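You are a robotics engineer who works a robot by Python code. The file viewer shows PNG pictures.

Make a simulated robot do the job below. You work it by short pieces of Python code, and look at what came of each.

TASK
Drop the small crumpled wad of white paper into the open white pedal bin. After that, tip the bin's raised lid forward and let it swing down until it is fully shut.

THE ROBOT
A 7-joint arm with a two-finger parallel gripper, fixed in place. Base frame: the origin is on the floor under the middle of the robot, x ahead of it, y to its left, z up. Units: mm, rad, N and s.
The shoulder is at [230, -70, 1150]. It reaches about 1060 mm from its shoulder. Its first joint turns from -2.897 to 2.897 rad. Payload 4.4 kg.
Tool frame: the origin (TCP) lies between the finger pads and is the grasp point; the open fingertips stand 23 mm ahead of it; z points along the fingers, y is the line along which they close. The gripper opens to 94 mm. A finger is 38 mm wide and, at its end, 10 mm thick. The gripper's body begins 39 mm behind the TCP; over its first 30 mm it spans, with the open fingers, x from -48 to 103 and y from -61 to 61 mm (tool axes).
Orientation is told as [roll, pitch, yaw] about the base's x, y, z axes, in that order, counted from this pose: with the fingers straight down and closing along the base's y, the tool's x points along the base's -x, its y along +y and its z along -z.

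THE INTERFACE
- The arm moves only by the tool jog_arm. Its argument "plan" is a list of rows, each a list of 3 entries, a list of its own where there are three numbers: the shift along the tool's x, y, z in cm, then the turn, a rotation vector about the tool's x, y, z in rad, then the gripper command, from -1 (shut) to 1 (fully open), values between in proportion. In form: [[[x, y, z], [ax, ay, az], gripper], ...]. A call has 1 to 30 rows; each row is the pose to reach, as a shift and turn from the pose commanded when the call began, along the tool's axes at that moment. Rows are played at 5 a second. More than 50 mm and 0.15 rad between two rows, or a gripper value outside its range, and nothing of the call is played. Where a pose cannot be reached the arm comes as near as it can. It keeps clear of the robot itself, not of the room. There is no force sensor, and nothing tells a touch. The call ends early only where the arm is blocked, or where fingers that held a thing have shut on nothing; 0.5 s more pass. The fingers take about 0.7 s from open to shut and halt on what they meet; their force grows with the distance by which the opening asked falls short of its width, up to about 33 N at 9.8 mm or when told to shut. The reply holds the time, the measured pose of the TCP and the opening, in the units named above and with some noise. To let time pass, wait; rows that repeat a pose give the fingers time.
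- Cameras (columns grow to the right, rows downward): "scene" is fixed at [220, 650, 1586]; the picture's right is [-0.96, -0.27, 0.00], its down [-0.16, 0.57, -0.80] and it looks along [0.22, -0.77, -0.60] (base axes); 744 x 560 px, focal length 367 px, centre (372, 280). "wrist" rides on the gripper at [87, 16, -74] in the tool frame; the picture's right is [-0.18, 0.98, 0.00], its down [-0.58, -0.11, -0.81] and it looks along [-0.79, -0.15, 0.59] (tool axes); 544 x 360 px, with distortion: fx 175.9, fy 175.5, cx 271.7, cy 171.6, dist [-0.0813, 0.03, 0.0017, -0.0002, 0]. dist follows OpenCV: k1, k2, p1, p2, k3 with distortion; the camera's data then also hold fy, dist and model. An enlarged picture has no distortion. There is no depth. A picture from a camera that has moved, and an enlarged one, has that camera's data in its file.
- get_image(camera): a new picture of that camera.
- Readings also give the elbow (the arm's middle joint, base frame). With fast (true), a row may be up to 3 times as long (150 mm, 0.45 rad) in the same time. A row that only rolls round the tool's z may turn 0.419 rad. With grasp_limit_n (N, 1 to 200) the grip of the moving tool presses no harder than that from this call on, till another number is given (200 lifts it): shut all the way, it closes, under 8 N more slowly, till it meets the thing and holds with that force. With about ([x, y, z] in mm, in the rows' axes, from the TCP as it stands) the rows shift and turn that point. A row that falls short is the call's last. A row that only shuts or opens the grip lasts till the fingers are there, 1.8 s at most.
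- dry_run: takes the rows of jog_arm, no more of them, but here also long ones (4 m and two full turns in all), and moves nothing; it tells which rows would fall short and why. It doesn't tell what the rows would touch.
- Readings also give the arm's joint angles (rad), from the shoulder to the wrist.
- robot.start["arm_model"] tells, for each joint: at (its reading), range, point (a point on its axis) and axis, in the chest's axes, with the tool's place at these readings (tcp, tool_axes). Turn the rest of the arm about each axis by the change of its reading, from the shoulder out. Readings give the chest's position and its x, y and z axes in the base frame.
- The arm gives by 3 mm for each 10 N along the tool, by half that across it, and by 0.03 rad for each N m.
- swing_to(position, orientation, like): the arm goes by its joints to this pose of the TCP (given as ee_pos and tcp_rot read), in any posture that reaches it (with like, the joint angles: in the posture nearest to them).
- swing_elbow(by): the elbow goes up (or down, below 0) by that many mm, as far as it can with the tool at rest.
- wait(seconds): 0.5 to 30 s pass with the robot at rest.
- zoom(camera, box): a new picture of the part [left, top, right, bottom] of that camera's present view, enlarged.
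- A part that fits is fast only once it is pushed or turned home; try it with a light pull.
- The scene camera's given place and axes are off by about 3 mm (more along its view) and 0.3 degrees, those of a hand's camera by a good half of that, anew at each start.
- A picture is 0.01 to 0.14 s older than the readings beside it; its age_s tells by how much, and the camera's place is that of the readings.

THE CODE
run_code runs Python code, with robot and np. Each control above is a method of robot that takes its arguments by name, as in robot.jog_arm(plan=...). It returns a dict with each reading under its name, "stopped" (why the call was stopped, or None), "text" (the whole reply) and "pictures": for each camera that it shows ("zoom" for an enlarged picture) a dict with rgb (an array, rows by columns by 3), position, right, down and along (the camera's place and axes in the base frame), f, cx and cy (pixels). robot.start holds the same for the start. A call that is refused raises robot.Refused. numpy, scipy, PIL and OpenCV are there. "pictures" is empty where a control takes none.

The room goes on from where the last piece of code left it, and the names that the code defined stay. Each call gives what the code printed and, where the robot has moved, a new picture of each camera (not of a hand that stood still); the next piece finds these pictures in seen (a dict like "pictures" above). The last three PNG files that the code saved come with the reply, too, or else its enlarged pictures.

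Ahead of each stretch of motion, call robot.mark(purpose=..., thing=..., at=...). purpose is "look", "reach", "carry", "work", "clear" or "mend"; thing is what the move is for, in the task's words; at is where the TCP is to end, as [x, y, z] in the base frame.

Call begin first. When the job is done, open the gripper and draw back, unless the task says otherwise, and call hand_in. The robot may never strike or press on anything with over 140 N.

Request:
begin()

```text
The code runs in /workdir/runs/start0.
t: 0.0
ee_pos: [373.5, 337.4, 1400.0]
tcp_rot: [0.0, 0.0, 0.0]
opening: 94.0
joint angles: [-1.185, -0.051, 0.045, 1.82, 0.002, 1.372, 1.23]
elbow: [237.8, -50.0, 1619.4]
chest position: [231.8, 0.1, 1149.2]
chest axes: [[1.0, 0.0002, -0.0009], [-0.0002, 1.0, -0.0002], [0.0009, 0.0002, 1.0]]
at 0 s; pictures: scene, wrist
```

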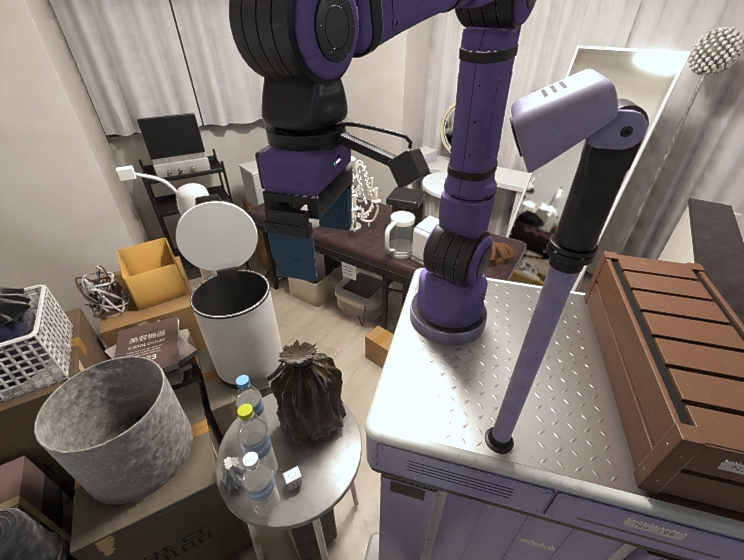

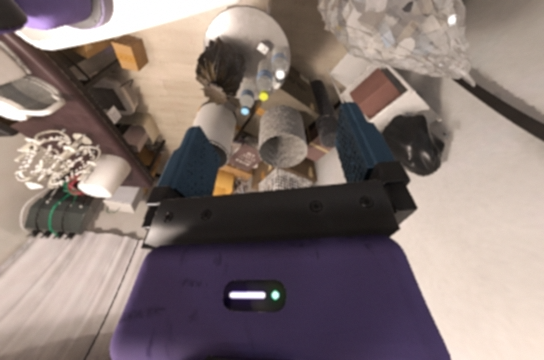

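```python
from PIL import Image
print(robot.start.keys())
print(robot.start['arm_model'])
for k,p in robot.start['pictures'].items():
    print(k,{a:b for a,b in p.items() if a!='rgb'})
z1=robot.zoom(camera='scene',box=[200,400,330,530])
z2=robot.zoom(camera='scene',box=[130,180,350,400])
z3=robot.zoom(camera='wrist',box=[180,0,330,150])
for z in (z1,z2,z3):
    print(z['text'], {a:b for a,b in z['pictures']['zoom'].items() if a!='rgb'})
```

```text
dict_keys(['stopped', 'text', 't', 'ee_pos', 'tcp_rot', 'opening', 'joint angles', 'elbow', 'chest position', 'chest axes', 'pictures', 'arm_model'])
{'at': [-1.18578, -0.05061, 0.0452, 1.82038, 0.00244, 1.37165, 1.23028], 'range': [[-2.86234, 2.86234], [-1.46608, 2.05949], [-2.56563, 2.56563], [0.03491, 2.56563], [-2.86234, 2.86234], [-2.00713, 2.00713], [-3.00197, 3.00197]], 'point': [[-0.9, -70.2, -159.5], [-1.0, -70.2, 0.5], [-3.8, -76.8, 140.2], [3.6, -52.7, 468.4], [49.6, 77.4, 483.3], [141.6, 337.3, 427.8], [141.7, 337.3, 357.8]], 'axis': [[0.0009, 0.0002, -1.0], [-0.9268, 0.3756, -0.0008], [-0.0199, -0.047, 0.9987], [-0.9428, 0.3333, -0.0031], [0.3273, 0.9241, -0.1973], [-0.9427, 0.3338, -0.0007], [0.0008, 0.0003, -1.0]], 'slides': [False, False, False, False, False, False, False], 'tcp': [141.8, 337.4, 250.8], 'tool_axes': [[-1.0, -0.0003, -0.0008], [-0.0003, 1.0, 0.0003], [0.0008, 0.0003, -1.0]]}
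scene {'position': array([ 220.,  650., 1586.]), 'right': array([-0.9623, -0.2721,  0.    ]), 'down': array([-0.1623,  0.5737, -0.8028]), 'along': array([ 0.2185, -0.7725, -0.5963]), 'f': 367.3, 'cx': 372.0, 'cy': 280.0, 'age_s': 0.048}
wrist {'position': array([ 288.6,  354.9, 1475.1]), 'right': array([1.854e-01, 9.827e-01, 9.000e-04]), 'down': array([ 0.5821, -0.1106,  0.8055]), 'along': array([ 0.7916, -0.1489, -0.5926]), 'f': 175.9, 'cx': 271.7, 'cy': 171.6, 'fy': 175.5, 'dist': array([-0.0813,  0.03  ,  0.0017, -0.0002,  0.    ]), 'model': 'radial', 'age_s': 0.029}
4.31 times; it has an f, cx and cy of its own {'position': array([ 220.,  650., 1586.]), 'right': array([-0.9623, -0.2721,  0.    ]), 'down': array([-0.1623,  0.5737, -0.8028]), 'along': array([ 0.2185, -0.7725, -0.5963]), 'f': 1582.2, 'cx': 832.9, 'cy': -516.9, 'age_s': 0.048}
2.55 times; it has an f, cx and cy of its own {'position': array([ 220.,  650., 1586.]), 'right': array([-0.9623, -0.2721,  0.    ]), 'down': array([-0.1623,  0.5737, -0.8028]), 'along': array([ 0.2185, -0.7725, -0.5963]), 'f': 934.9, 'cx': 708.0, 'cy': 254.5, 'age_s': 0.048}
2.22 times; it has an f, cx and cy of its own {'position': array([ 288.6,  354.9, 1475.1]), 'right': array([1.854e-01, 9.827e-01, 9.000e-04]), 'down': array([ 0.5821, -0.1106,  0.8055]), 'along': array([ 0.7916, -0.1489, -0.5926]), 'f': 390.7, 'cx': 311.3, 'cy': 406.6, 'age_s': 0.029}
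at 0 s; pictures: 002_zoom.png, 003_zoom.png, 004_zoom.png
```

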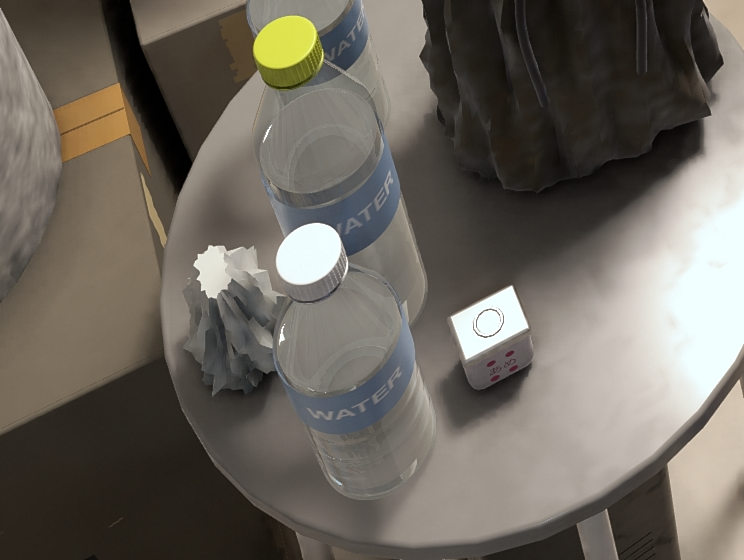

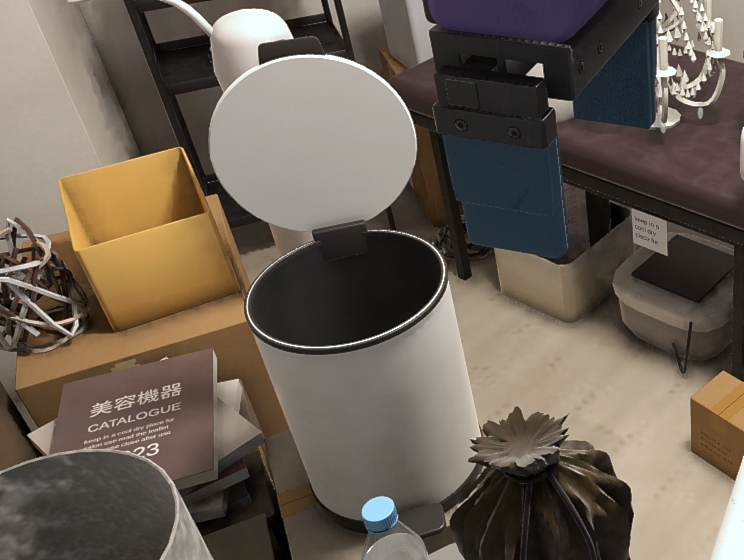

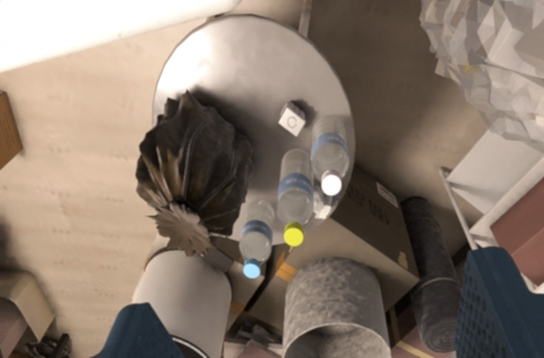

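```python
import cv2
from scipy.spatial.transform import Rotation as Rot
np.set_printoptions(precision=3,suppress=True)
def ray(p,u,v):
    if 'dist' in p:
        K=np.array([[p['f'],0,p['cx']],[0,p['fy'],p['cy']],[0,0,1]])
        x,y=cv2.undistortPointsIter(np.array([[[u,v]]],float),K,np.array(p['dist']),None,None,(3,100,1e-9))[0,0]
    else:
        x=(u-p['cx'])/p['f'];y=(v-p['cy'])/p['f']
    d=p['right']*x+p['down']*y+p['along']
    return np.array(p['position'],float),d/np.linalg.norm(d)
def tri(*rs):
    A=np.zeros((3,3));b=np.zeros(3)
    for o,d in rs:
        M=np.eye(3)-np.outer(d,d);A+=M;b+=M@o
    X=np.linalg.solve(A,b)
    return X,[float(np.linalg.norm(np.cross(X-o,d))) for o,d in rs]
def atz(p,u,v,z):
    o,d=ray(p,u,v);return o+d*(z-o[2])/d[2]
def proj(p,X):
    X=np.atleast_2d(X)-p['position']
    c=np.stack([X@p['right'],X@p['down'],X@p['along']],1)
    if 'dist' in p:
        K=np.array([[p['f'],0,p['cx']],[0,p['fy'],p['cy']],[0,0,1]])
        return cv2.projectPoints(c,np.zeros(3),np.zeros(3),K,np.array(p['dist']))[0][:,0]
    return np.stack([c[:,0]/c[:,2]*p['f']+p['cx'],c[:,1]/c[:,2]*p['f']+p['cy']],1)
Z1,Z2,Z3=[z['pictures']['zoom'] for z in (z1,z2,z3)]
print('white',tri(ray(Z1,309,253),ray(Z3,331,185)))
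print('yellow',tri(ray(Z1,285,42),ray(Z3,294,236)))
print('blue',tri(ray(Z2,379,508),ray(Z3,252,271)))
print('cube',tri(ray(Z1,488,322),ray(Z3,291,122)))
print('bag',tri(ray(Z2,522,442),ray(Z3,179,233)))
Z4=robot.zoom(camera='wrist',box=[240,50,310,110])['pictures']['zoom']
Z5=robot.zoom(camera='scene',box=[205,445,265,505])['pictures']['zoom']
Z6=robot.zoom(camera='wrist',box=[290,0,544,170])['pictures']['zoom']
```

```text
white (array([584.759, 331.532, 807.495]), [3.0489227007107, 3.0489227007107087])
yellow (array([624.478, 262.866, 870.944]), [2.344813590550431, 2.3448135905506673])
blue (array([702.597, 162.336, 826.206]), [3.0663114249800563, 3.066311424979711])
cube (array([540.689, 269.783, 636.047]), [2.4632084988669356, 2.463208498866886])
bag (array([578.458,  84.121, 877.783]), [4.942008439742828, 4.942008439742764])
at 0 s; pictures: 005_zoom.png, 006_zoom.png, 007_zoom.png
```

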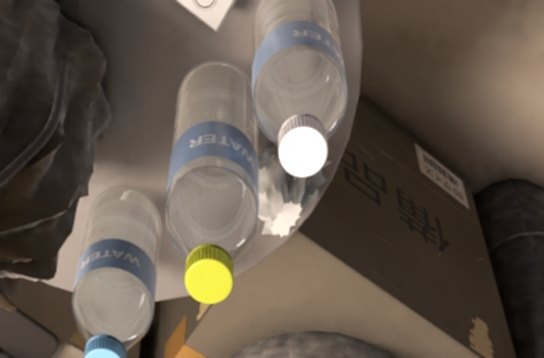

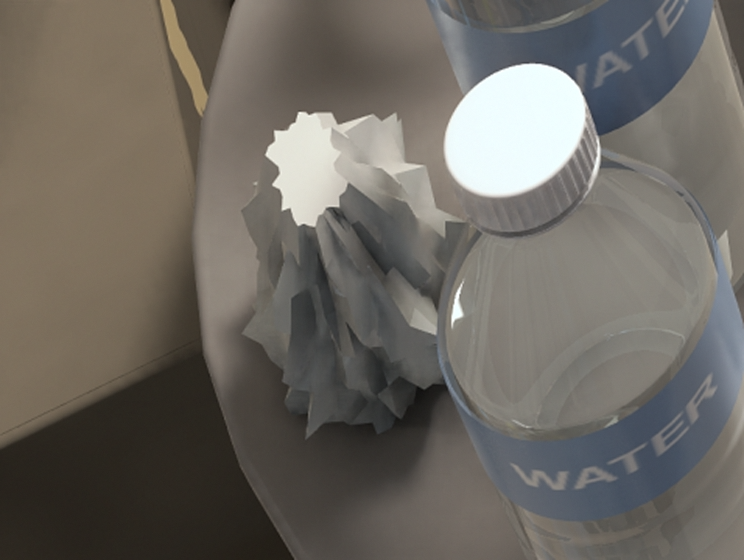

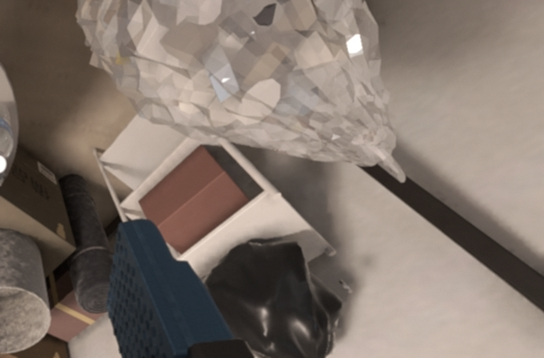

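```python
print('wadtop',tri(ray(Z5,308,167),ray(Z4,286,219)))
print('white',tri(ray(Z5,515,131),ray(Z4,303,152)))
print('yellow',tri(ray(Z1,285,42),ray(Z4,209,281)))
from scipy.optimize import least_squares
# table edge
t1=[(163,300),(175,205),(165,350),(200,440),(250,500),(300,532),(430,547),(560,520),(660,465),(735,380),(240,88)]
t3=[(153,100),(180,43),(250,14),(310,42),(345,90),(354,135),(345,190)]
def res(q):
    return [np.linalg.norm(atz(Z1,u,v,q[2])[:2]-q[:2])-q[3] for u,v in t1]+[np.linalg.norm(atz(Z3,u,v,q[2])[:2]-q[:2])-q[3] for u,v in t3]
s=least_squares(res,[550,200,600,200]);print(s.x,s.fun)
for z in (500,600,650,700,750,800):
    pts=np.array([atz(Z2,u,v,z) for u,v in [(245,306),(262,337),(320,349),(380,338),(430,305),(446,270),(428,240),(390,232),(290,251),(260,274)]])
    s=least_squares(lambda q:np.linalg.norm(pts[:,:2]-q[:2],axis=1)-q[2],[*pts[:,:2].mean(0),100]);print(z,s.x,np.abs(s.fun).max())
Z7=robot.zoom(camera='wrist',box=[180,90,270,170])['pictures']['zoom']
Z8=robot.zoom(camera='scene',box=[165,185,295,325])['pictures']['zoom']
Z9=robot.zoom(camera='scene',box=[180,330,320,440])['pictures']['zoom']
```

```text
wadtop (array([686.822, 307.249, 689.512]), [3.255787556670532, 3.255787556670785])
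white (array([584.903, 332.17 , 807.624]), [3.437300071465358, 3.4373000714652178])
yellow (array([625.887, 262.074, 869.854]), [3.040153596704263, 3.040153596704515])
[592.078 183.96  588.029 199.219] [-2.684  0.688 -1.591 -1.526  0.452  1.453 -2.41  -0.06   4.15   4.538
  2.627 -0.019 -3.606 -1.779 -2.207  0.478 -0.793  2.289]
500 [1239.237 -482.88   178.966] 5.360574114831991
600 [1145.385 -378.563  162.487] 4.866966926397879
650 [1098.459 -326.405  154.247] 4.620163331491568
700 [1051.532 -274.247  146.008] 4.373359743759522
750 [1004.606 -222.088  137.768] 4.126556139567526
800 [ 957.68  -169.93   129.528] 3.879752547690501
at 0 s; pictures: 008_zoom.png, 009_zoom.png, 010_zoom.png
```

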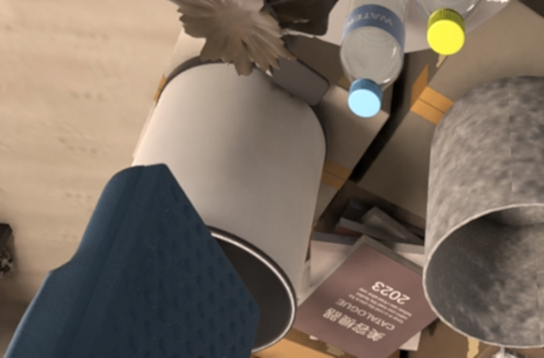

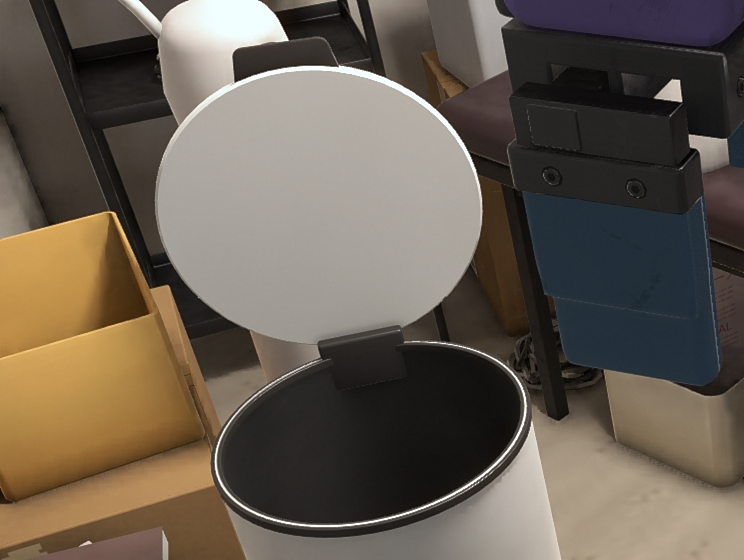

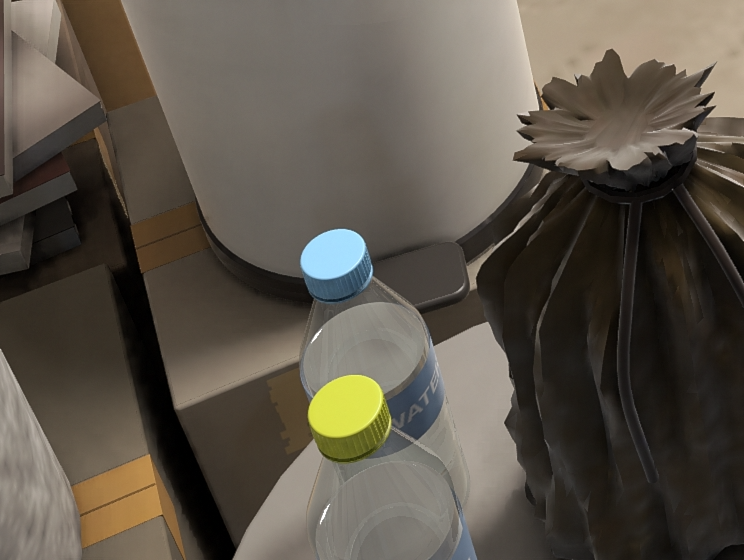

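```python
r8=[(216,463),(228,492),(270,516),(330,526),(400,518),(460,492),(510,448),(528,408),(515,372),(470,349),(420,343),(300,367),(250,398),(225,430)]
r7=[(212,232),(240,242),(270,263),(289,290),(294,310),(283,336),(255,351)]
def res(q):
    return [np.linalg.norm(atz(Z8,u,v,q[2])[:2]-q[:2])-q[3] for u,v in r8]+[np.linalg.norm(atz(Z7,u,v,q[2])[:2]-q[:2])-q[3] for u,v in r7]
s=least_squares(res,[900,-100,850,120]);print(s.x,s.fun)
rim=s.x
h=atz(Z8,364,352,rim[2]);print('hinge',h, h[:2]-rim[:2])
print(atz(Z8,319,341,rim[2]+10),atz(Z8,402,326,rim[2]+10))
l8=[(157,205),(168,150),(205,103),(260,76),(320,67),(385,79),(440,114),(473,160),(483,210),(470,260),(435,305),(300,343),(240,326),(190,287),(165,245)]
def lidres(q):
    az,t,R,hz,hr=q
    b=np.array([np.cos(az),np.sin(az),0]) # back
    H=np.array([*rim[:2],rim[2]+hz])+b*hr
    u=-b*np.cos(t)+np.array([0,0,1])*np.sin(t)
    n=b*np.sin(t)+np.array([0,0,1])*np.cos(t)
    C=H+u*hr
    out=[]
    for uu,vv in l8:
        o,d=ray(Z8,uu,vv);X=o+d*((C-o)@n)/(d@n);out.append(np.linalg.norm(X-C)-R)
    out+=[(R-rim[3]-3)*.5,(hz-8)*.2,(hr-rim[3]-8)*.2]
    return out
for t0 in (1.4,1.8,2.1):
    s=least_squares(lidres,[-1,t0,120,5,125]);print(s.x,np.degrees(s.x[:2]),s.fun)
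```

```text
[ 912.864 -120.627  849.243  119.575] [-0.977 -1.058 -2.251  0.3    3.737  2.43   0.382  1.81   1.844 -1.576
 -3.648 -0.532  0.18  -1.407 -3.47  -1.237 -1.486 -1.961  0.34   3.629
  4.95 ]
hinge [ 979.442 -208.177  849.243] [ 66.578 -87.551]
[1015.758 -200.274  859.243] [ 959.68  -239.793  859.243]
[ -0.921   1.641 123.689   4.026 123.167] [-52.774  93.995] [-0.711 -0.454 -0.088 -1.203 -0.218  1.101  0.999  1.073  0.391 -1.183
 -1.182  0.432  1.37   0.348 -0.397  0.557 -0.795 -0.882]
[ -0.921   1.641 123.689   4.026 123.167] [-52.774  93.995] [-0.711 -0.454 -0.088 -1.203 -0.218  1.101  0.999  1.073  0.391 -1.183
 -1.182  0.432  1.37   0.348 -0.397  0.557 -0.795 -0.882]
[ -0.894   2.445 131.922  11.855 123.934] [-51.224 140.089] [ 0.829  2.502  2.64  -0.593 -1.625 -1.542 -1.227  0.753  2.074  1.687
  1.34  -1.502 -1.307 -1.309 -0.383  4.674  0.771 -0.728]
at 0 s; pictures: none, as the robot has not moved
```

```python
Z10=robot.zoom(camera='scene',box=[0,330,260,560])['pictures']['zoom']
Z11=robot.zoom(camera='wrist',box=[240,80,360,190])['pictures']['zoom']
Z12=robot.zoom(camera='scene',box=[200,0,480,290])['pictures']['zoom']
```

```text
at 0 s; pictures: 011_zoom.png, 012_zoom.png, 013_zoom.png
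```

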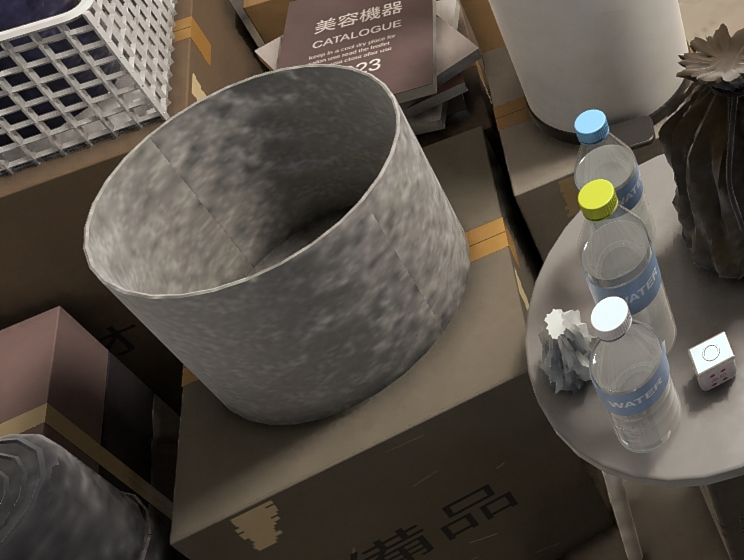

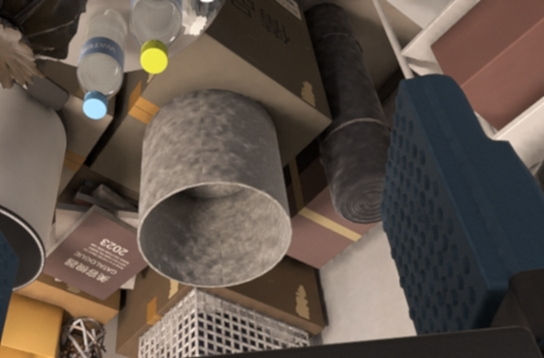

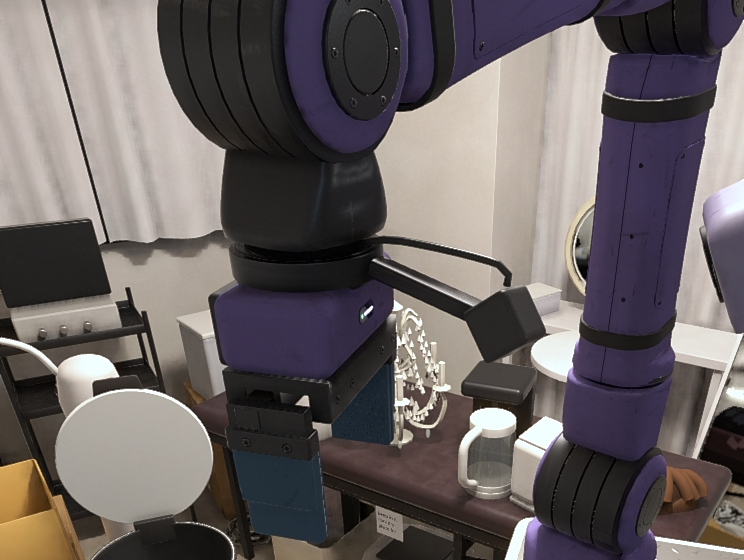

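```python
p10=[(84,245),(100,278),(160,297),(240,281),(320,238),(375,185),(400,125),(385,85),(330,65),(250,78),(170,122),(110,180)]
p11=[(139,240),(155,206),(210,184),(265,196),(290,235),(270,272),(215,287),(160,273)]
def res(q):
    return [np.linalg.norm(atz(Z10,u,v,q[2])[:2]-q[:2])-q[3] for u,v in p10]+[np.linalg.norm(atz(Z11,u,v,q[2])[:2]-q[:2])-q[3] for u,v in p11]
s=least_squares(res,[900,300,800,120]);print('pot',s.x,s.fun)
pot=s.x
# wad silhouette
for nm,(u,v) in dict(left=(243,335),right=(465,225),right2=(445,380),bottom=(345,430),topl=(265,155),topr=(350,180),ul=(241,208),ur=(430,170)).items():
    o,d=ray(Z5,u,v);X,e=tri((o,d),(np.array([687,307,0.]),np.array([0,0,1.])));print(nm,X,2*e[0])
for nm,c,pts in [('white',(585,332),[(273,345),(408,315),(436,420)]),('yellow',(625,262),[(253,150),(384,125),(427,280)])]:
    for u,v in pts:
        o,d=ray(Z1,u,v);X,e=tri((o,d),(np.array([*c,0.]),np.array([0,0,1.])));print(nm,X,2*e[0])
AM=robot.start['arm_model'];CP=np.array(robot.start['chest position']);CA=np.array(robot.start['chest axes']).T
def fk(q,full=False):
    R=np.eye(3);t=np.zeros(3);P=[]
    for i in range(7):
        p=np.array(AM['point'][i]);a=np.array(AM['axis'][i]);a=a/np.linalg.norm(a)
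        P.append(CP+CA@(R@p+t))
        Ri=Rot.from_rotvec(a*(q[i]-AM['at'][i])).as_matrix()
        t=t+R@(p-Ri@p);R=R@Ri
    pos=CP+CA@(R@np.array(AM['tcp'])+t);Rt=CA@R@np.array(AM['tool_axes']).T
    return (pos,Rt,np.array(P)) if full else (pos,Rt)
R0=np.diag([-1.,1,-1])
def Rrpy(r): return Rot.from_euler('xyz',r).as_matrix()@R0
def rpy(R): return Rot.from_matrix(R@R0.T).as_euler('xyz')
rng=np.array(AM['range'])
def ik(p,R,q0):
    def f(q):
        a,b=fk(q);return np.r_[(a-p),300*Rot.from_matrix(b@R.T).as_rotvec(),(q-q0)*.3,q[2]*1.]
    s=least_squares(f,np.clip(q0,rng[:,0]+1e-3,rng[:,1]-1e-3),bounds=(rng[:,0],rng[:,1]));return s.x,np.linalg.norm(s.fun[:6])
def Rtool(xaz,tilt=0,taz=0):
    # tool +x toward azimuth xaz; body leaning by tilt toward azimuth taz (deg)
    Rz=Rot.from_euler('z',xaz-180,degrees=True).as_matrix()
    ax=np.array([-np.sin(np.radians(taz)),np.cos(np.radians(taz)),0])
    return Rot.from_rotvec(ax*np.radians(tilt)).as_matrix()@Rz@R0
q0=np.array(robot.start['joint angles'])
for xaz in (20,40,55,70,90):
  for tilt,taz in ((20,30),(20,50),(25,70),(20,10)):
    qq=q0.copy();qq[6]=2.6
    print(xaz,tilt,taz,*ik(np.array([687,307,640.]),Rtool(xaz,tilt,taz),qq))
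```

```text
pot [1047.009  281.176  776.406  141.462] [ 0.375  1.237  2.376  2.894  3.885  4.755  3.748  1.233 -1.86  -3.304
 -7.408 -4.928  0.59  -3.714 -6.385 -8.212 -3.644  9.106  5.111  4.147]
left [694.89  318.935 633.671] 28.614320250307543
right [677.354 295.219 619.684] 30.453246838194197
right2 [683.82  302.831 552.217] 10.48726801680061
bottom [691.887 314.086 560.584] 17.215451878972484
topl [688.764 309.455 699.587] 6.046496177514074
topr [684.189 303.299 668.1  ] 9.29524262447918
ul [691.583 313.618 684.982] 16.099084473156953
ur [678.265 296.228 652.923] 27.737481376076282
white [593.693 343.249 746.167] 28.43261145684243
white [571.809 319.014 705.366] 37.0218790362907
white [573.065 320.089 581.073] 33.72216818970604
yellow [635.095 273.778 795.572] 31.024321682919457
yellow [612.025 250.059 764.998] 35.2676938579196
yellow [612.836 250.721 593.06 ] 33.1764897701607
20 20 30 [-0.936  1.471 -0.394  1.364  0.704  0.82   3.002] 0.003681824386413883
20 20 50 [-1.08   1.529 -0.572  1.364  0.825  0.867  3.002] 0.006006603915069602
20 25 70 [-1.277  1.69  -0.871  1.331  1.032  1.043  3.002] 0.012233738113274184
20 20 10 [-0.779  1.426 -0.198  1.387  0.578  0.732  3.002] 0.001615045157162711
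40 20 30 [-0.704  1.419 -0.042  1.364  0.151  0.709  3.001] 0.00041920607619978827
40 20 50 [-0.84   1.432 -0.198  1.365  0.25   0.717  3.002] 0.001243886257529092
40 25 70 [-1.015  1.493 -0.411  1.331  0.383  0.802  3.002] 0.0028225982164982563
40 20 10 [-0.658  1.413 -0.019  1.387  0.285  0.675  2.842] 0.0003960986543468185
55 20 30 [-0.692  1.419 -0.025  1.364  0.122  0.707  2.759] 0.0003970017395151153
55 20 50 [-0.739  1.419 -0.048  1.365 -0.006  0.703  2.911] 0.0004151505455157908
55 25 70 [-0.853  1.446 -0.159  1.331 -0.022  0.768  3.002] 0.0009240553223690567
55 20 10 [-0.645  1.412 -0.001  1.387  0.254  0.672  2.601] 0.0004126721653866754
70 20 30 [-0.68   1.419 -0.007  1.364  0.092  0.706  2.517] 0.0004094021524688822
70 20 50 [-0.728  1.419 -0.03   1.365 -0.036  0.703  2.67 ] 0.00039556287390412313
70 25 70 [-0.784  1.438 -0.054  1.331 -0.192  0.777  2.851] 0.00043436736303771904
70 20 10 [-0.633  1.412  0.017  1.387  0.222  0.668  2.361] 0.00046279842576216836
90 20 30 [-0.664  1.419  0.017  1.364  0.051  0.705  2.195] 0.00047323060740807945
90 20 50 [-0.712  1.419 -0.006  1.365 -0.076  0.704  2.348] 0.00042202604019102535
90 25 70 [-0.769  1.438 -0.032  1.331 -0.226  0.78   2.524] 0.000418889364525294
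90 20 10 [-0.616  1.413  0.042  1.387  0.178  0.664  2.042] 0.0005642752950200565
at 0 s; pictures: none, as the robot has not moved
```

```python
from scipy.spatial.transform import Slerp
from math import comb
cmd=dict(p=np.array(robot.start['ee_pos'],float),R=Rrpy(robot.start['tcp_rot']))
def rows(poses):
    return [[(cmd['R'].T@(p-cmd['p'])/10).tolist(),Rot.from_matrix(cmd['R'].T@R).as_rotvec().tolist(),float(g)] for p,R,g in poses]
def steps(poses):
    P=[cmd['p']]+[p for p,_,_ in poses];Rs=[cmd['R']]+[R for _,R,_ in poses]
    return max(np.linalg.norm(P[i+1]-P[i]) for i in range(len(poses))),max(Rot.from_matrix(Rs[i].T@Rs[i+1]).magnitude() for i in range(len(poses)))
def play(poses,**kw):
    r=robot.jog_arm(plan=rows(poses),**kw)
    print(r['text'])
    if r['stopped'] is None:
        cmd['p'],cmd['R']=poses[-1][0].copy(),poses[-1][1].copy()
    else:
        cmd['p'],cmd['R']=np.array(r['ee_pos'],float),Rrpy(r['tcp_rot'])
    print('aim',poses[-1][0],rpy(poses[-1][1]))
    return r
def ease(n,a=0.2):
    t=np.linspace(0,1,2001);v=np.minimum(1,np.minimum(t/a,(1-t)/a));s=np.cumsum(v);s/=s[-1]
    return np.interp(np.arange(1,n+1)/n,t,s)
def bez(C,ss):
    C=np.array(C,float);n=len(C)-1;t=np.linspace(0,1,1001)[:,None]
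    B=sum(comb(n,i)*t**i*(1-t)**(n-i)*C[i] for i in range(n+1))
    L=np.r_[0,np.cumsum(np.linalg.norm(np.diff(B,axis=0),axis=1))];L/=L[-1]
    return np.stack([np.interp(ss,L,B[:,k]) for k in range(3)],1)
def slerp(Ra,Rb,s): return Slerp([0,1],Rot.from_matrix([Ra,Rb]))(np.clip(s,0,1)).as_matrix()
def boxpts(x,y,z,d=8):
    return np.array(np.meshgrid(*[np.linspace(a,b,max(2,int((b-a)/d)+1)) for a,b in (x,y,z)])).reshape(3,-1).T
def hand(op=94):
    h=op/2
    P=[boxpts((-19,19),(h,h+10),(-5,23),4),boxpts((-19,19),(-h-10,-h),(-5,23),4),boxpts((-21,21),(h,h+15),(-39,-5),4),boxpts((-21,21),(-h-15,-h),(-39,-5),4),
       boxpts((-48,110),(-61,61),(-110,-39)),boxpts((-65,65),(-65,65),(-240,-110),12)]
    return np.vstack(P)
obst={'white':(585,332,34,812),'yellow':(625,262,34,875),'blue':(703,162,34,830),'bag':(578,84,105,890),'pot':(1047,281,145,785),'bin':(913,-121,125,855)}
def clear(poses):
    out={}
    for p,R,g in poses:
        W=hand((g+1)*47)@R.T+p
        for k,(x,y,r,zt) in obst.items():
            dr=np.hypot(W[:,0]-x,W[:,1]-y)-r;dz=W[:,2]-zt
            d=np.where((dr>0)&(dz>0),np.hypot(dr,dz),np.maximum(dr,dz)).min()
            out[k]=round(min(out.get(k,1e9),float(d)),1)
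    return out
Rg=Rtool(36,22,15);G=np.array([687,307,635.]);PRE=G-150*Rg[:,2]
print(clear([(G,Rg,1)]),ik(G,Rg,qq))
ss=ease(25)
P=bez([cmd['p'],[700,335,1300],PRE-200*Rg[:,2],PRE],ss)
path=[(p,slerp(cmd['R'],Rg,s/0.93),1) for p,s in zip(P,ss)]
print(PRE,steps(path),clear(path))
print(robot.dry_run(plan=rows(path+[(G,Rg,1)]))['text'])
```

```text
{'white': 12.1, 'yellow': 11.5, 'blue': 32.7, 'bag': 87.9, 'pot': 57.6, 'bin': 267.0} (array([-0.667,  1.435, -0.028,  1.346,  0.26 ,  0.735,  2.946]), np.float64(0.00042063500729115616))
[741.276 321.543 774.078] (np.float64(40.24422265680534), 0.13576354927974046) {'white': 70.3, 'yellow': 64.5, 'blue': 66.2, 'bag': 135.7, 'pot': 30.9, 'bin': 267.8}
every row is in reach
at 0 s; pictures: scene, wrist
```

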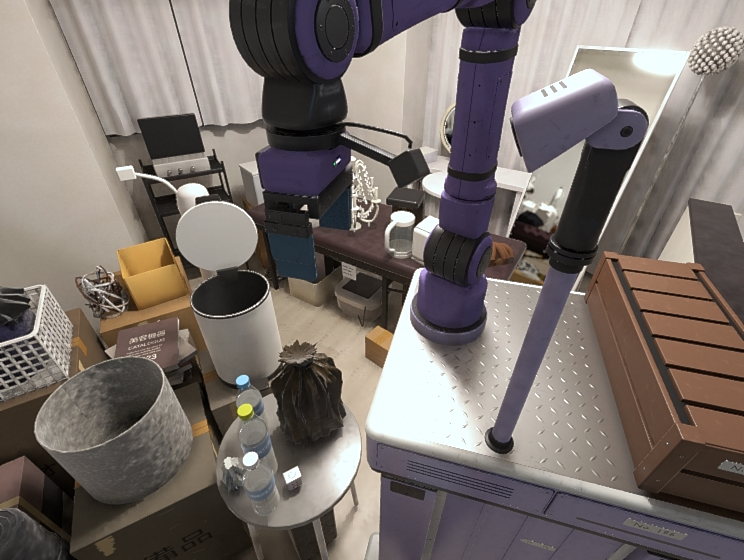

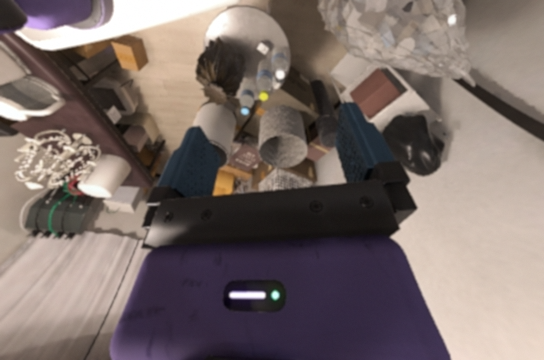

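```python
robot.mark(purpose='reach',thing='crumpled wad of white paper',at=G.tolist())
r=play(path)
```

```text
t: 6.2
ee_pos: [740.6, 323.1, 773.0]
tcp_rot: [-0.142, -0.358, -2.486]
opening: 94.0
joint angles: [-0.833, 1.258, -0.346, 1.367, 0.571, 1.0, 2.749]
elbow: [547.2, 257.3, 1256.4]
joints allow a turn about the tool's z of: [0.524, -6.283]
chest position: [230.9, 0.2, 1150.8]
chest axes: [[1.0, 0.0, -0.0015], [0.0, 1.0, -0.0006], [0.0015, 0.0006, 1.0]]
aim [741.276 321.543 774.078] [-0.144 -0.357 -2.487]
at 6 s; pictures: scene, wrist
```

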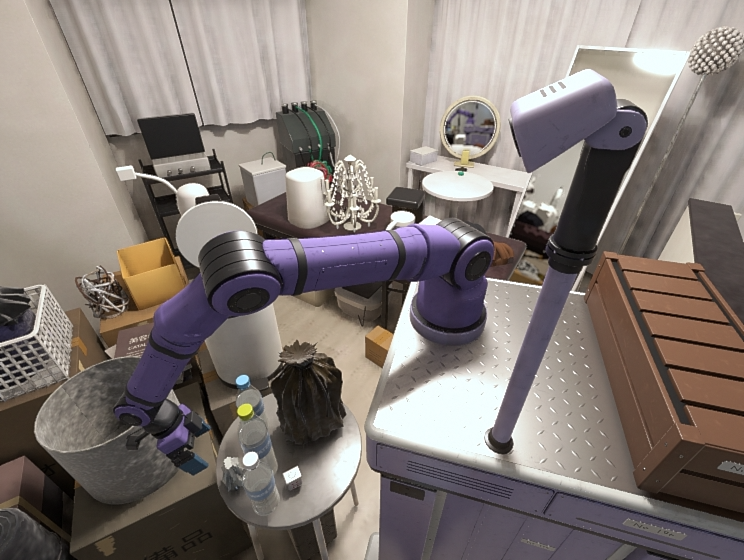

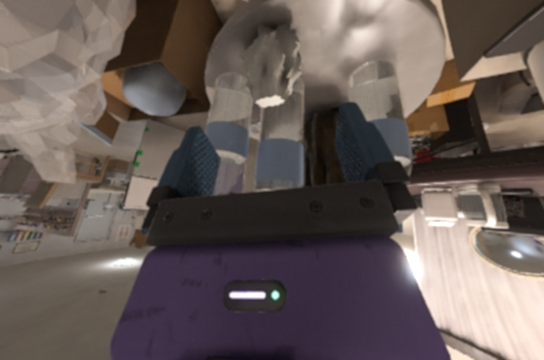

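```python
W1=seen['wrist']
Z13=robot.zoom(camera='wrist',box=[190,0,350,130])['pictures']['zoom']
Z14=robot.zoom(camera='wrist',box=[170,20,440,200])['pictures']['zoom']
Z15=robot.zoom(camera='scene',box=[110,380,300,530])['pictures']['zoom']
print(proj(Z13,[687,307,690]),proj(Z13,G),proj(Z13,[687,307,590]))
```

```text
[[272.723 289.83 ]] [[281.034 186.067]] [[287.042 111.046]]
at 6 s; pictures: 018_zoom.png, 019_zoom.png, 020_zoom.png
```

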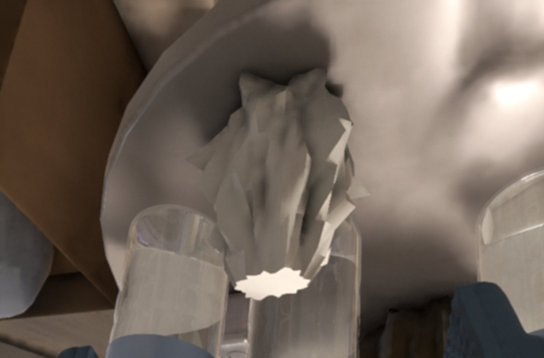

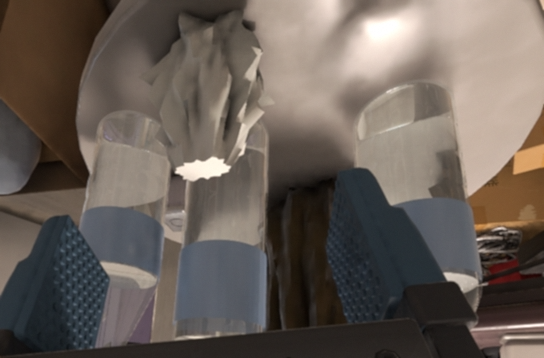

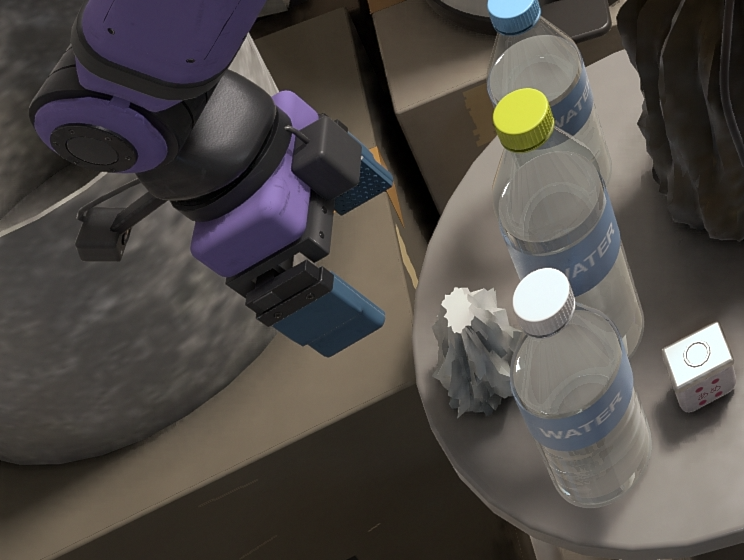

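```python
print('wadtop',tri(ray(Z5,308,167),ray(Z4,286,219),ray(Z13,272,284)))
print('wadtop',tri(ray(Z4,286,219),ray(Z13,272,284)))
print('wadtop',tri(ray(Z5,308,167),ray(Z13,272,284)))
def sd(p,u,v,c):
    o,d=ray(p,u,v);n=np.array([-d[1],d[0]]);n/=np.linalg.norm(n);return (o[:2]-c)@n
sil={'white':[(Z1,290,400),(Z1,325,475),(Z1,414,360),(Z1,434,410),(Z14,95,150),(Z14,82,215),(Z14,170,180),(Z14,163,250),(Z4,252,80),(Z4,347,85),(Z4,256,20),(Z4,340,25)],
'yellow':[(Z1,258,180),(Z1,394,165),(Z1,425,270),(Z14,187,190),(Z14,175,310),(Z14,269,150),(Z14,267,310),(Z4,167,200),(Z4,178,100),(Z4,258,190)],
'blue':[(Z14,355,140),(Z14,452,115),(Z14,472,215),(Z4,73,280),(Z4,88,220),(Z4,161,225),(Z4,156,290),(Z15,488,80),(Z15,589,70),(Z15,610,165)]}
for k,v in sil.items():
    s=least_squares(lambda q:[abs(sd(*a,q[:2]))-q[2] for a in v],obst[k][:3]);print(k,s.x,s.fun)
for p,u,v in [(Z13,186,159),(Z13,202,190),(Z13,228,115),(Z13,239,80),(Z13,326,75),(Z13,353,124),(Z13,370,196),(Z13,355,205),(Z13,330,255),(Z13,226,260),(Z13,215,225)]:
    X,e=tri(ray(p,u,v),(np.array([687,307,0.]),np.array([0,0,1.])));print(u,v,X[2],sd(p,u,v,np.array([687,307])))
```

```text
wadtop (array([687.561, 307.198, 687.932]), [3.234899858598655, 3.317940109861012, 0.5699987056845705])
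wadtop (array([690.103, 307.948, 689.771]), [0.75272797371486, 0.752727973714701])
wadtop (array([685.023, 306.564, 685.805]), [0.19831272820647974, 0.19831272820630458])
white [582.84  332.949  32.613] [-0.504 -1.162 -0.754  0.928 -0.409  0.579  1.125  1.618  0.221  0.226
 -2.914  1.046]
yellow [627.193 261.324  33.318] [-0.079  2.039  1.588 -0.73  -0.105  0.155  1.293 -1.942 -2.535  0.316]
blue [707.961 157.981  32.819] [-1.912 -0.994  1.571 -0.121 -2.742  1.107  2.705 -3.12   4.086 -0.58 ]
186 159 637.7308245263362 -43.082755620583946
202 190 649.1047554159308 -34.67558192085677
228 115 602.4006850990648 -27.583255346265982
239 80 578.7579301189919 -24.455251488564063
326 75 566.6677707878922 17.93522967754399
353 124 601.4627087401643 31.841839936799865
370 196 645.5610384433086 40.18644246985299
355 205 648.2816378276318 33.81002707751186
330 255 672.4794439726753 23.76728240666921
226 260 679.5309900677651 -21.021834060250605
215 225 663.9883002291454 -27.356931956621214
at 6 s; pictures: none, as the robot has not moved
```

```python
obst.update(white=(584,333,34,812),yellow=(627,262,34,875),blue=(706,160,35,830))
G=np.array([690.5,309.5,656.5])
ss=ease(7,0.3)
path=[(cmd['p']+(G-cmd['p'])*s,Rg,1) for s in ss]
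print(steps(path),clear(path))
assert min(clear(path).values())>8
robot.mark(purpose='reach',thing='crumpled wad of white paper',at=G.tolist())
r=play(path+[(G,Rg,-1)],grasp_limit_n=12)
Z16=robot.zoom(camera='scene',box=[170,400,300,530])['pictures']['zoom']
```

```text
(np.float64(26.252675518637584), 1.7190041472151452e-16) {'white': 16.7, 'yellow': 14.1, 'blue': 36.2, 'bag': 92.1, 'pot': 31.3, 'bin': 267.4}
t: 11.4
ee_pos: [690.6, 311.6, 654.8]
tcp_rot: [-0.143, -0.36, -2.486]
opening: 63.5
joint angles: [-0.838, 1.421, -0.283, 1.37, 0.632, 0.833, 2.714]
elbow: [552.8, 269.3, 1177.9]
joints allow a turn about the tool's z of: [0.524, -6.283]
chest position: [230.8, 0.2, 1150.8]
chest axes: [[1.0, 0.0, -0.0014], [0.0, 1.0, -0.0006], [0.0014, 0.0006, 1.0]]
aim [690.5 309.5 656.5] [-0.144 -0.357 -2.487]
at 11 s; pictures: scene, wrist, 022_zoom.png
```

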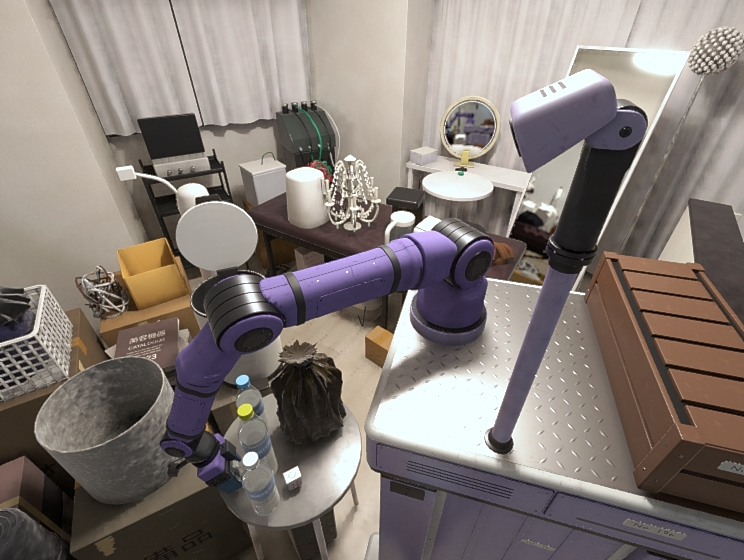

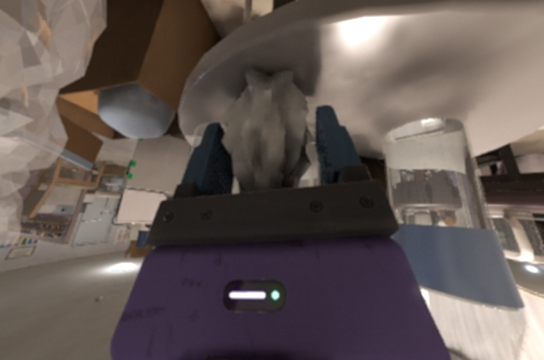

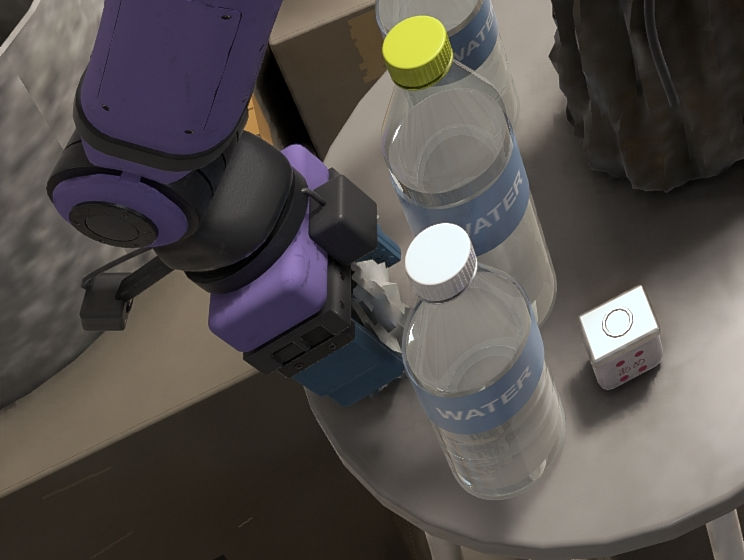

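```python
th=np.linspace(0,2*np.pi,24)
wadW=np.array([[688+r_*np.cos(t),308+r_*np.sin(t),z] for z,r_ in [(588,28),(605,36),(625,40),(645,40),(665,30)] for t in th])
wadT=(wadW-G)@Rg
hand0=hand
hand=lambda op=94: np.vstack([hand0(64),wadT])
Rb=Rtool(127,5,150);B=np.array([906,-112,925.])
ss=ease(24,0.22)
P=bez([G,G-260*Rg[:,2]+[0,0,30],[770,330,1060],[890,-70,1040],B],ss)
path=[(p,slerp(Rg,Rb,(s-0.22)/0.74),-1) for p,s in zip(P,ss)]
print(P,steps(path),clear(path[1:]),clear(path[5:]))
hand=hand0
d=robot.dry_run(plan=rows(path))['text'];print(d)
```

```text
[[ 691.756  309.836  660.131]
 [ 695.453  310.822  670.954]
 [ 701.47   312.386  689.014]
 [ 709.628  314.323  714.387]
 [ 719.721  316.123  747.165]
 [ 731.037  316.654  785.479]
 [ 742.17   314.524  824.082]
 [ 753.301  308.354  862.235]
 [ 764.713  296.459  898.893]
 [ 776.589  277.387  932.184]
 [ 788.861  251.021  959.87 ]
 [ 801.262  218.974  980.678]
 [ 813.573  183.426  994.844]
 [ 825.711  146.039 1003.337]
 [ 837.671  107.819 1007.099]
 [ 849.474   69.361 1006.777]
 [ 861.129   31.075 1002.68 ]
 [ 872.617   -6.655  994.761]
 [ 883.765  -42.992  982.601]
 [ 892.941  -72.429  967.762]
 [ 899.518  -93.001  952.253]
 [ 903.553 -105.135  938.24 ]
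 [ 905.479 -110.603  928.457]
 [ 906.    -112.     925.   ]] (np.float64(40.23315583369178), 0.11735176828306668) {'white': 21.7, 'yellow': 7.3, 'blue': 38.5, 'bag': 96.3, 'pot': 40.0, 'bin': -4.7} {'white': 67.1, 'yellow': 40.8, 'blue': 56.5, 'bag': 124.9, 'pot': 42.1, 'bin': -4.7}
every row is in reach
at 11 s; pictures: scene, wrist
```

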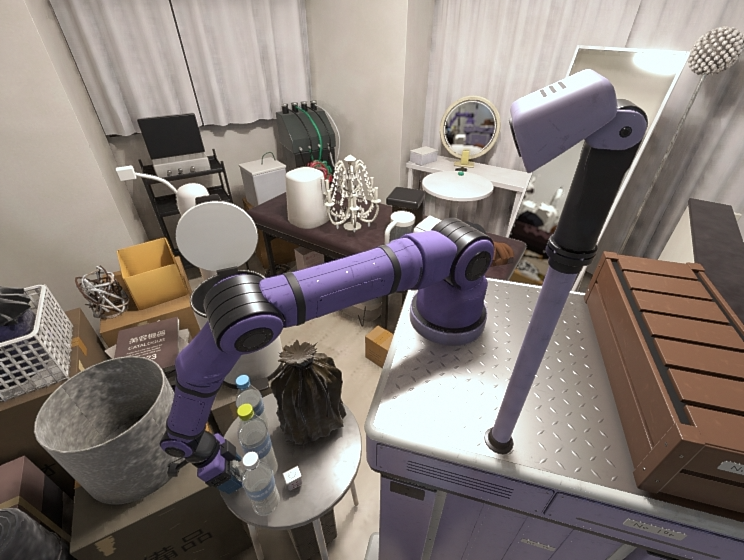

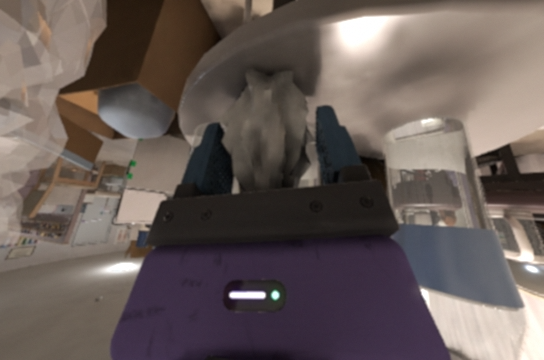

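```python
robot.mark(purpose='carry',thing='crumpled wad of white paper',at=B.tolist())
r=play(path)
Z17=robot.zoom(camera='scene',box=[130,150,350,370])['pictures']['zoom']
```

```text
t: 17.1
ee_pos: [905.7, -112.2, 923.5]
tcp_rot: [0.032, -0.079, -0.923]
opening: 57.3
joint angles: [-0.005, 0.883, -0.08, 1.637, 0.04, 0.546, 0.845]
elbow: [615.9, -68.6, 1414.8]
joints allow a turn about the tool's z of: [2.967, -4.712]
chest position: [231.0, 0.0, 1149.7]
chest axes: [[1.0, -0.0001, -0.0016], [0.0001, 1.0, 0.0002], [0.0016, -0.0002, 1.0]]
aim [ 906. -112.  925.] [ 0.034 -0.08  -0.926]
at 17 s; pictures: scene, wrist, 027_zoom.png
```

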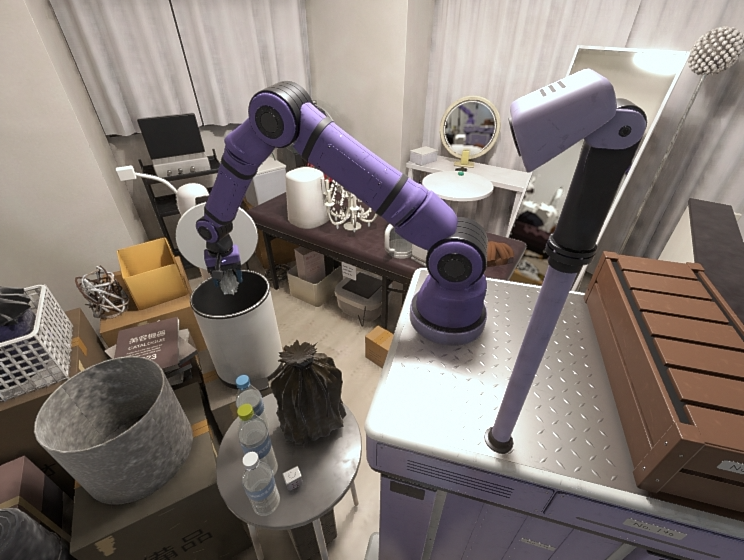

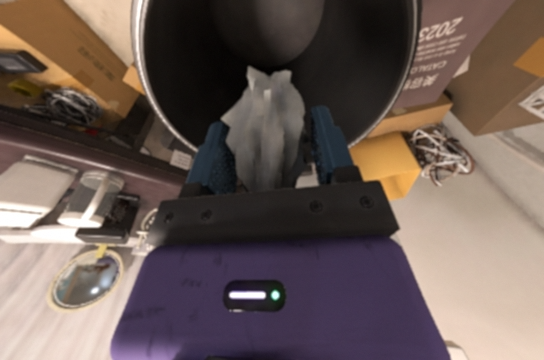

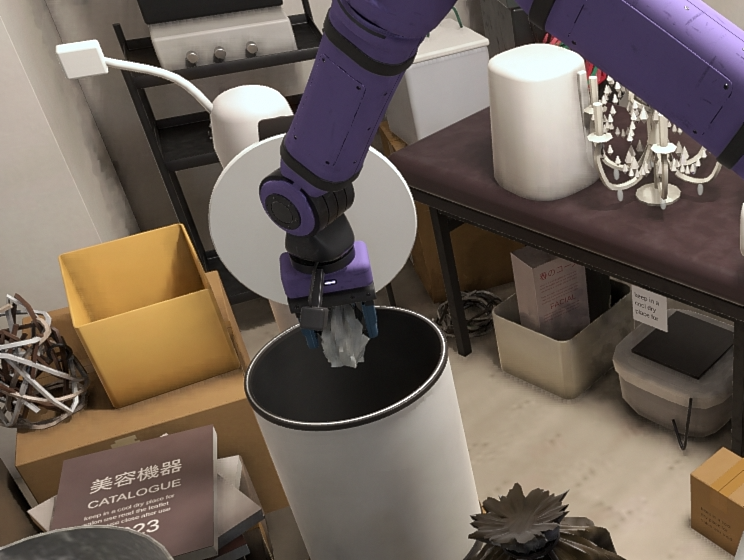

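```python
W2=seen['wrist']
rw=[(135,30),(139,70),(153,105),(175,135),(192,150),(419,20),(412,60),(396,97),(373,126),(355,143)]
def res(q):
    return [np.linalg.norm(atz(Z8,u,v,q[2])[:2]-q[:2])-q[3] for u,v in r8]+[np.linalg.norm(atz(W2,u,v,q[2])[:2]-q[:2])-q[3] for u,v in rw]
s=least_squares(res,rim);print(s.x,s.fun)
assert np.linalg.norm(s.x[:2]-B[:2])<45
robot.mark(purpose='clear',thing='crumpled wad of white paper',at=B.tolist())
r=play([(B,Rb,1)])
Z18=robot.zoom(camera='scene',box=[130,150,350,370])['pictures']['zoom']
Z19=robot.zoom(camera='wrist',box=[120,0,430,200])['pictures']['zoom']
```

```text
[ 919.873 -125.354  843.7    121.476] [-4.054 -3.903 -4.518 -1.147  3.174  2.601  1.221  2.908  2.797 -1.231
 -4.045 -2.648 -2.57  -4.461 -3.881 -3.135 -2.551  0.234  3.592  3.564
  4.28   4.596  3.542  5.635]
t: 17.9
ee_pos: [905.7, -112.7, 923.3]
tcp_rot: [0.032, -0.079, -0.923]
opening: 94.1
joint angles: [-0.003, 0.885, -0.08, 1.637, 0.04, 0.546, 0.845]
elbow: [616.1, -69.9, 1411.5]
joints allow a turn about the tool's z of: [2.967, -4.712]
chest position: [231.0, 0.0, 1149.7]
chest axes: [[1.0, 0.0, -0.0016], [0.0, 1.0, 0.0003], [0.0016, -0.0003, 1.0]]
aim [ 906. -112.  925.] [ 0.034 -0.08  -0.926]
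at 18 s; pictures: scene, wrist, 030_zoom.png, 031_zoom.png
```

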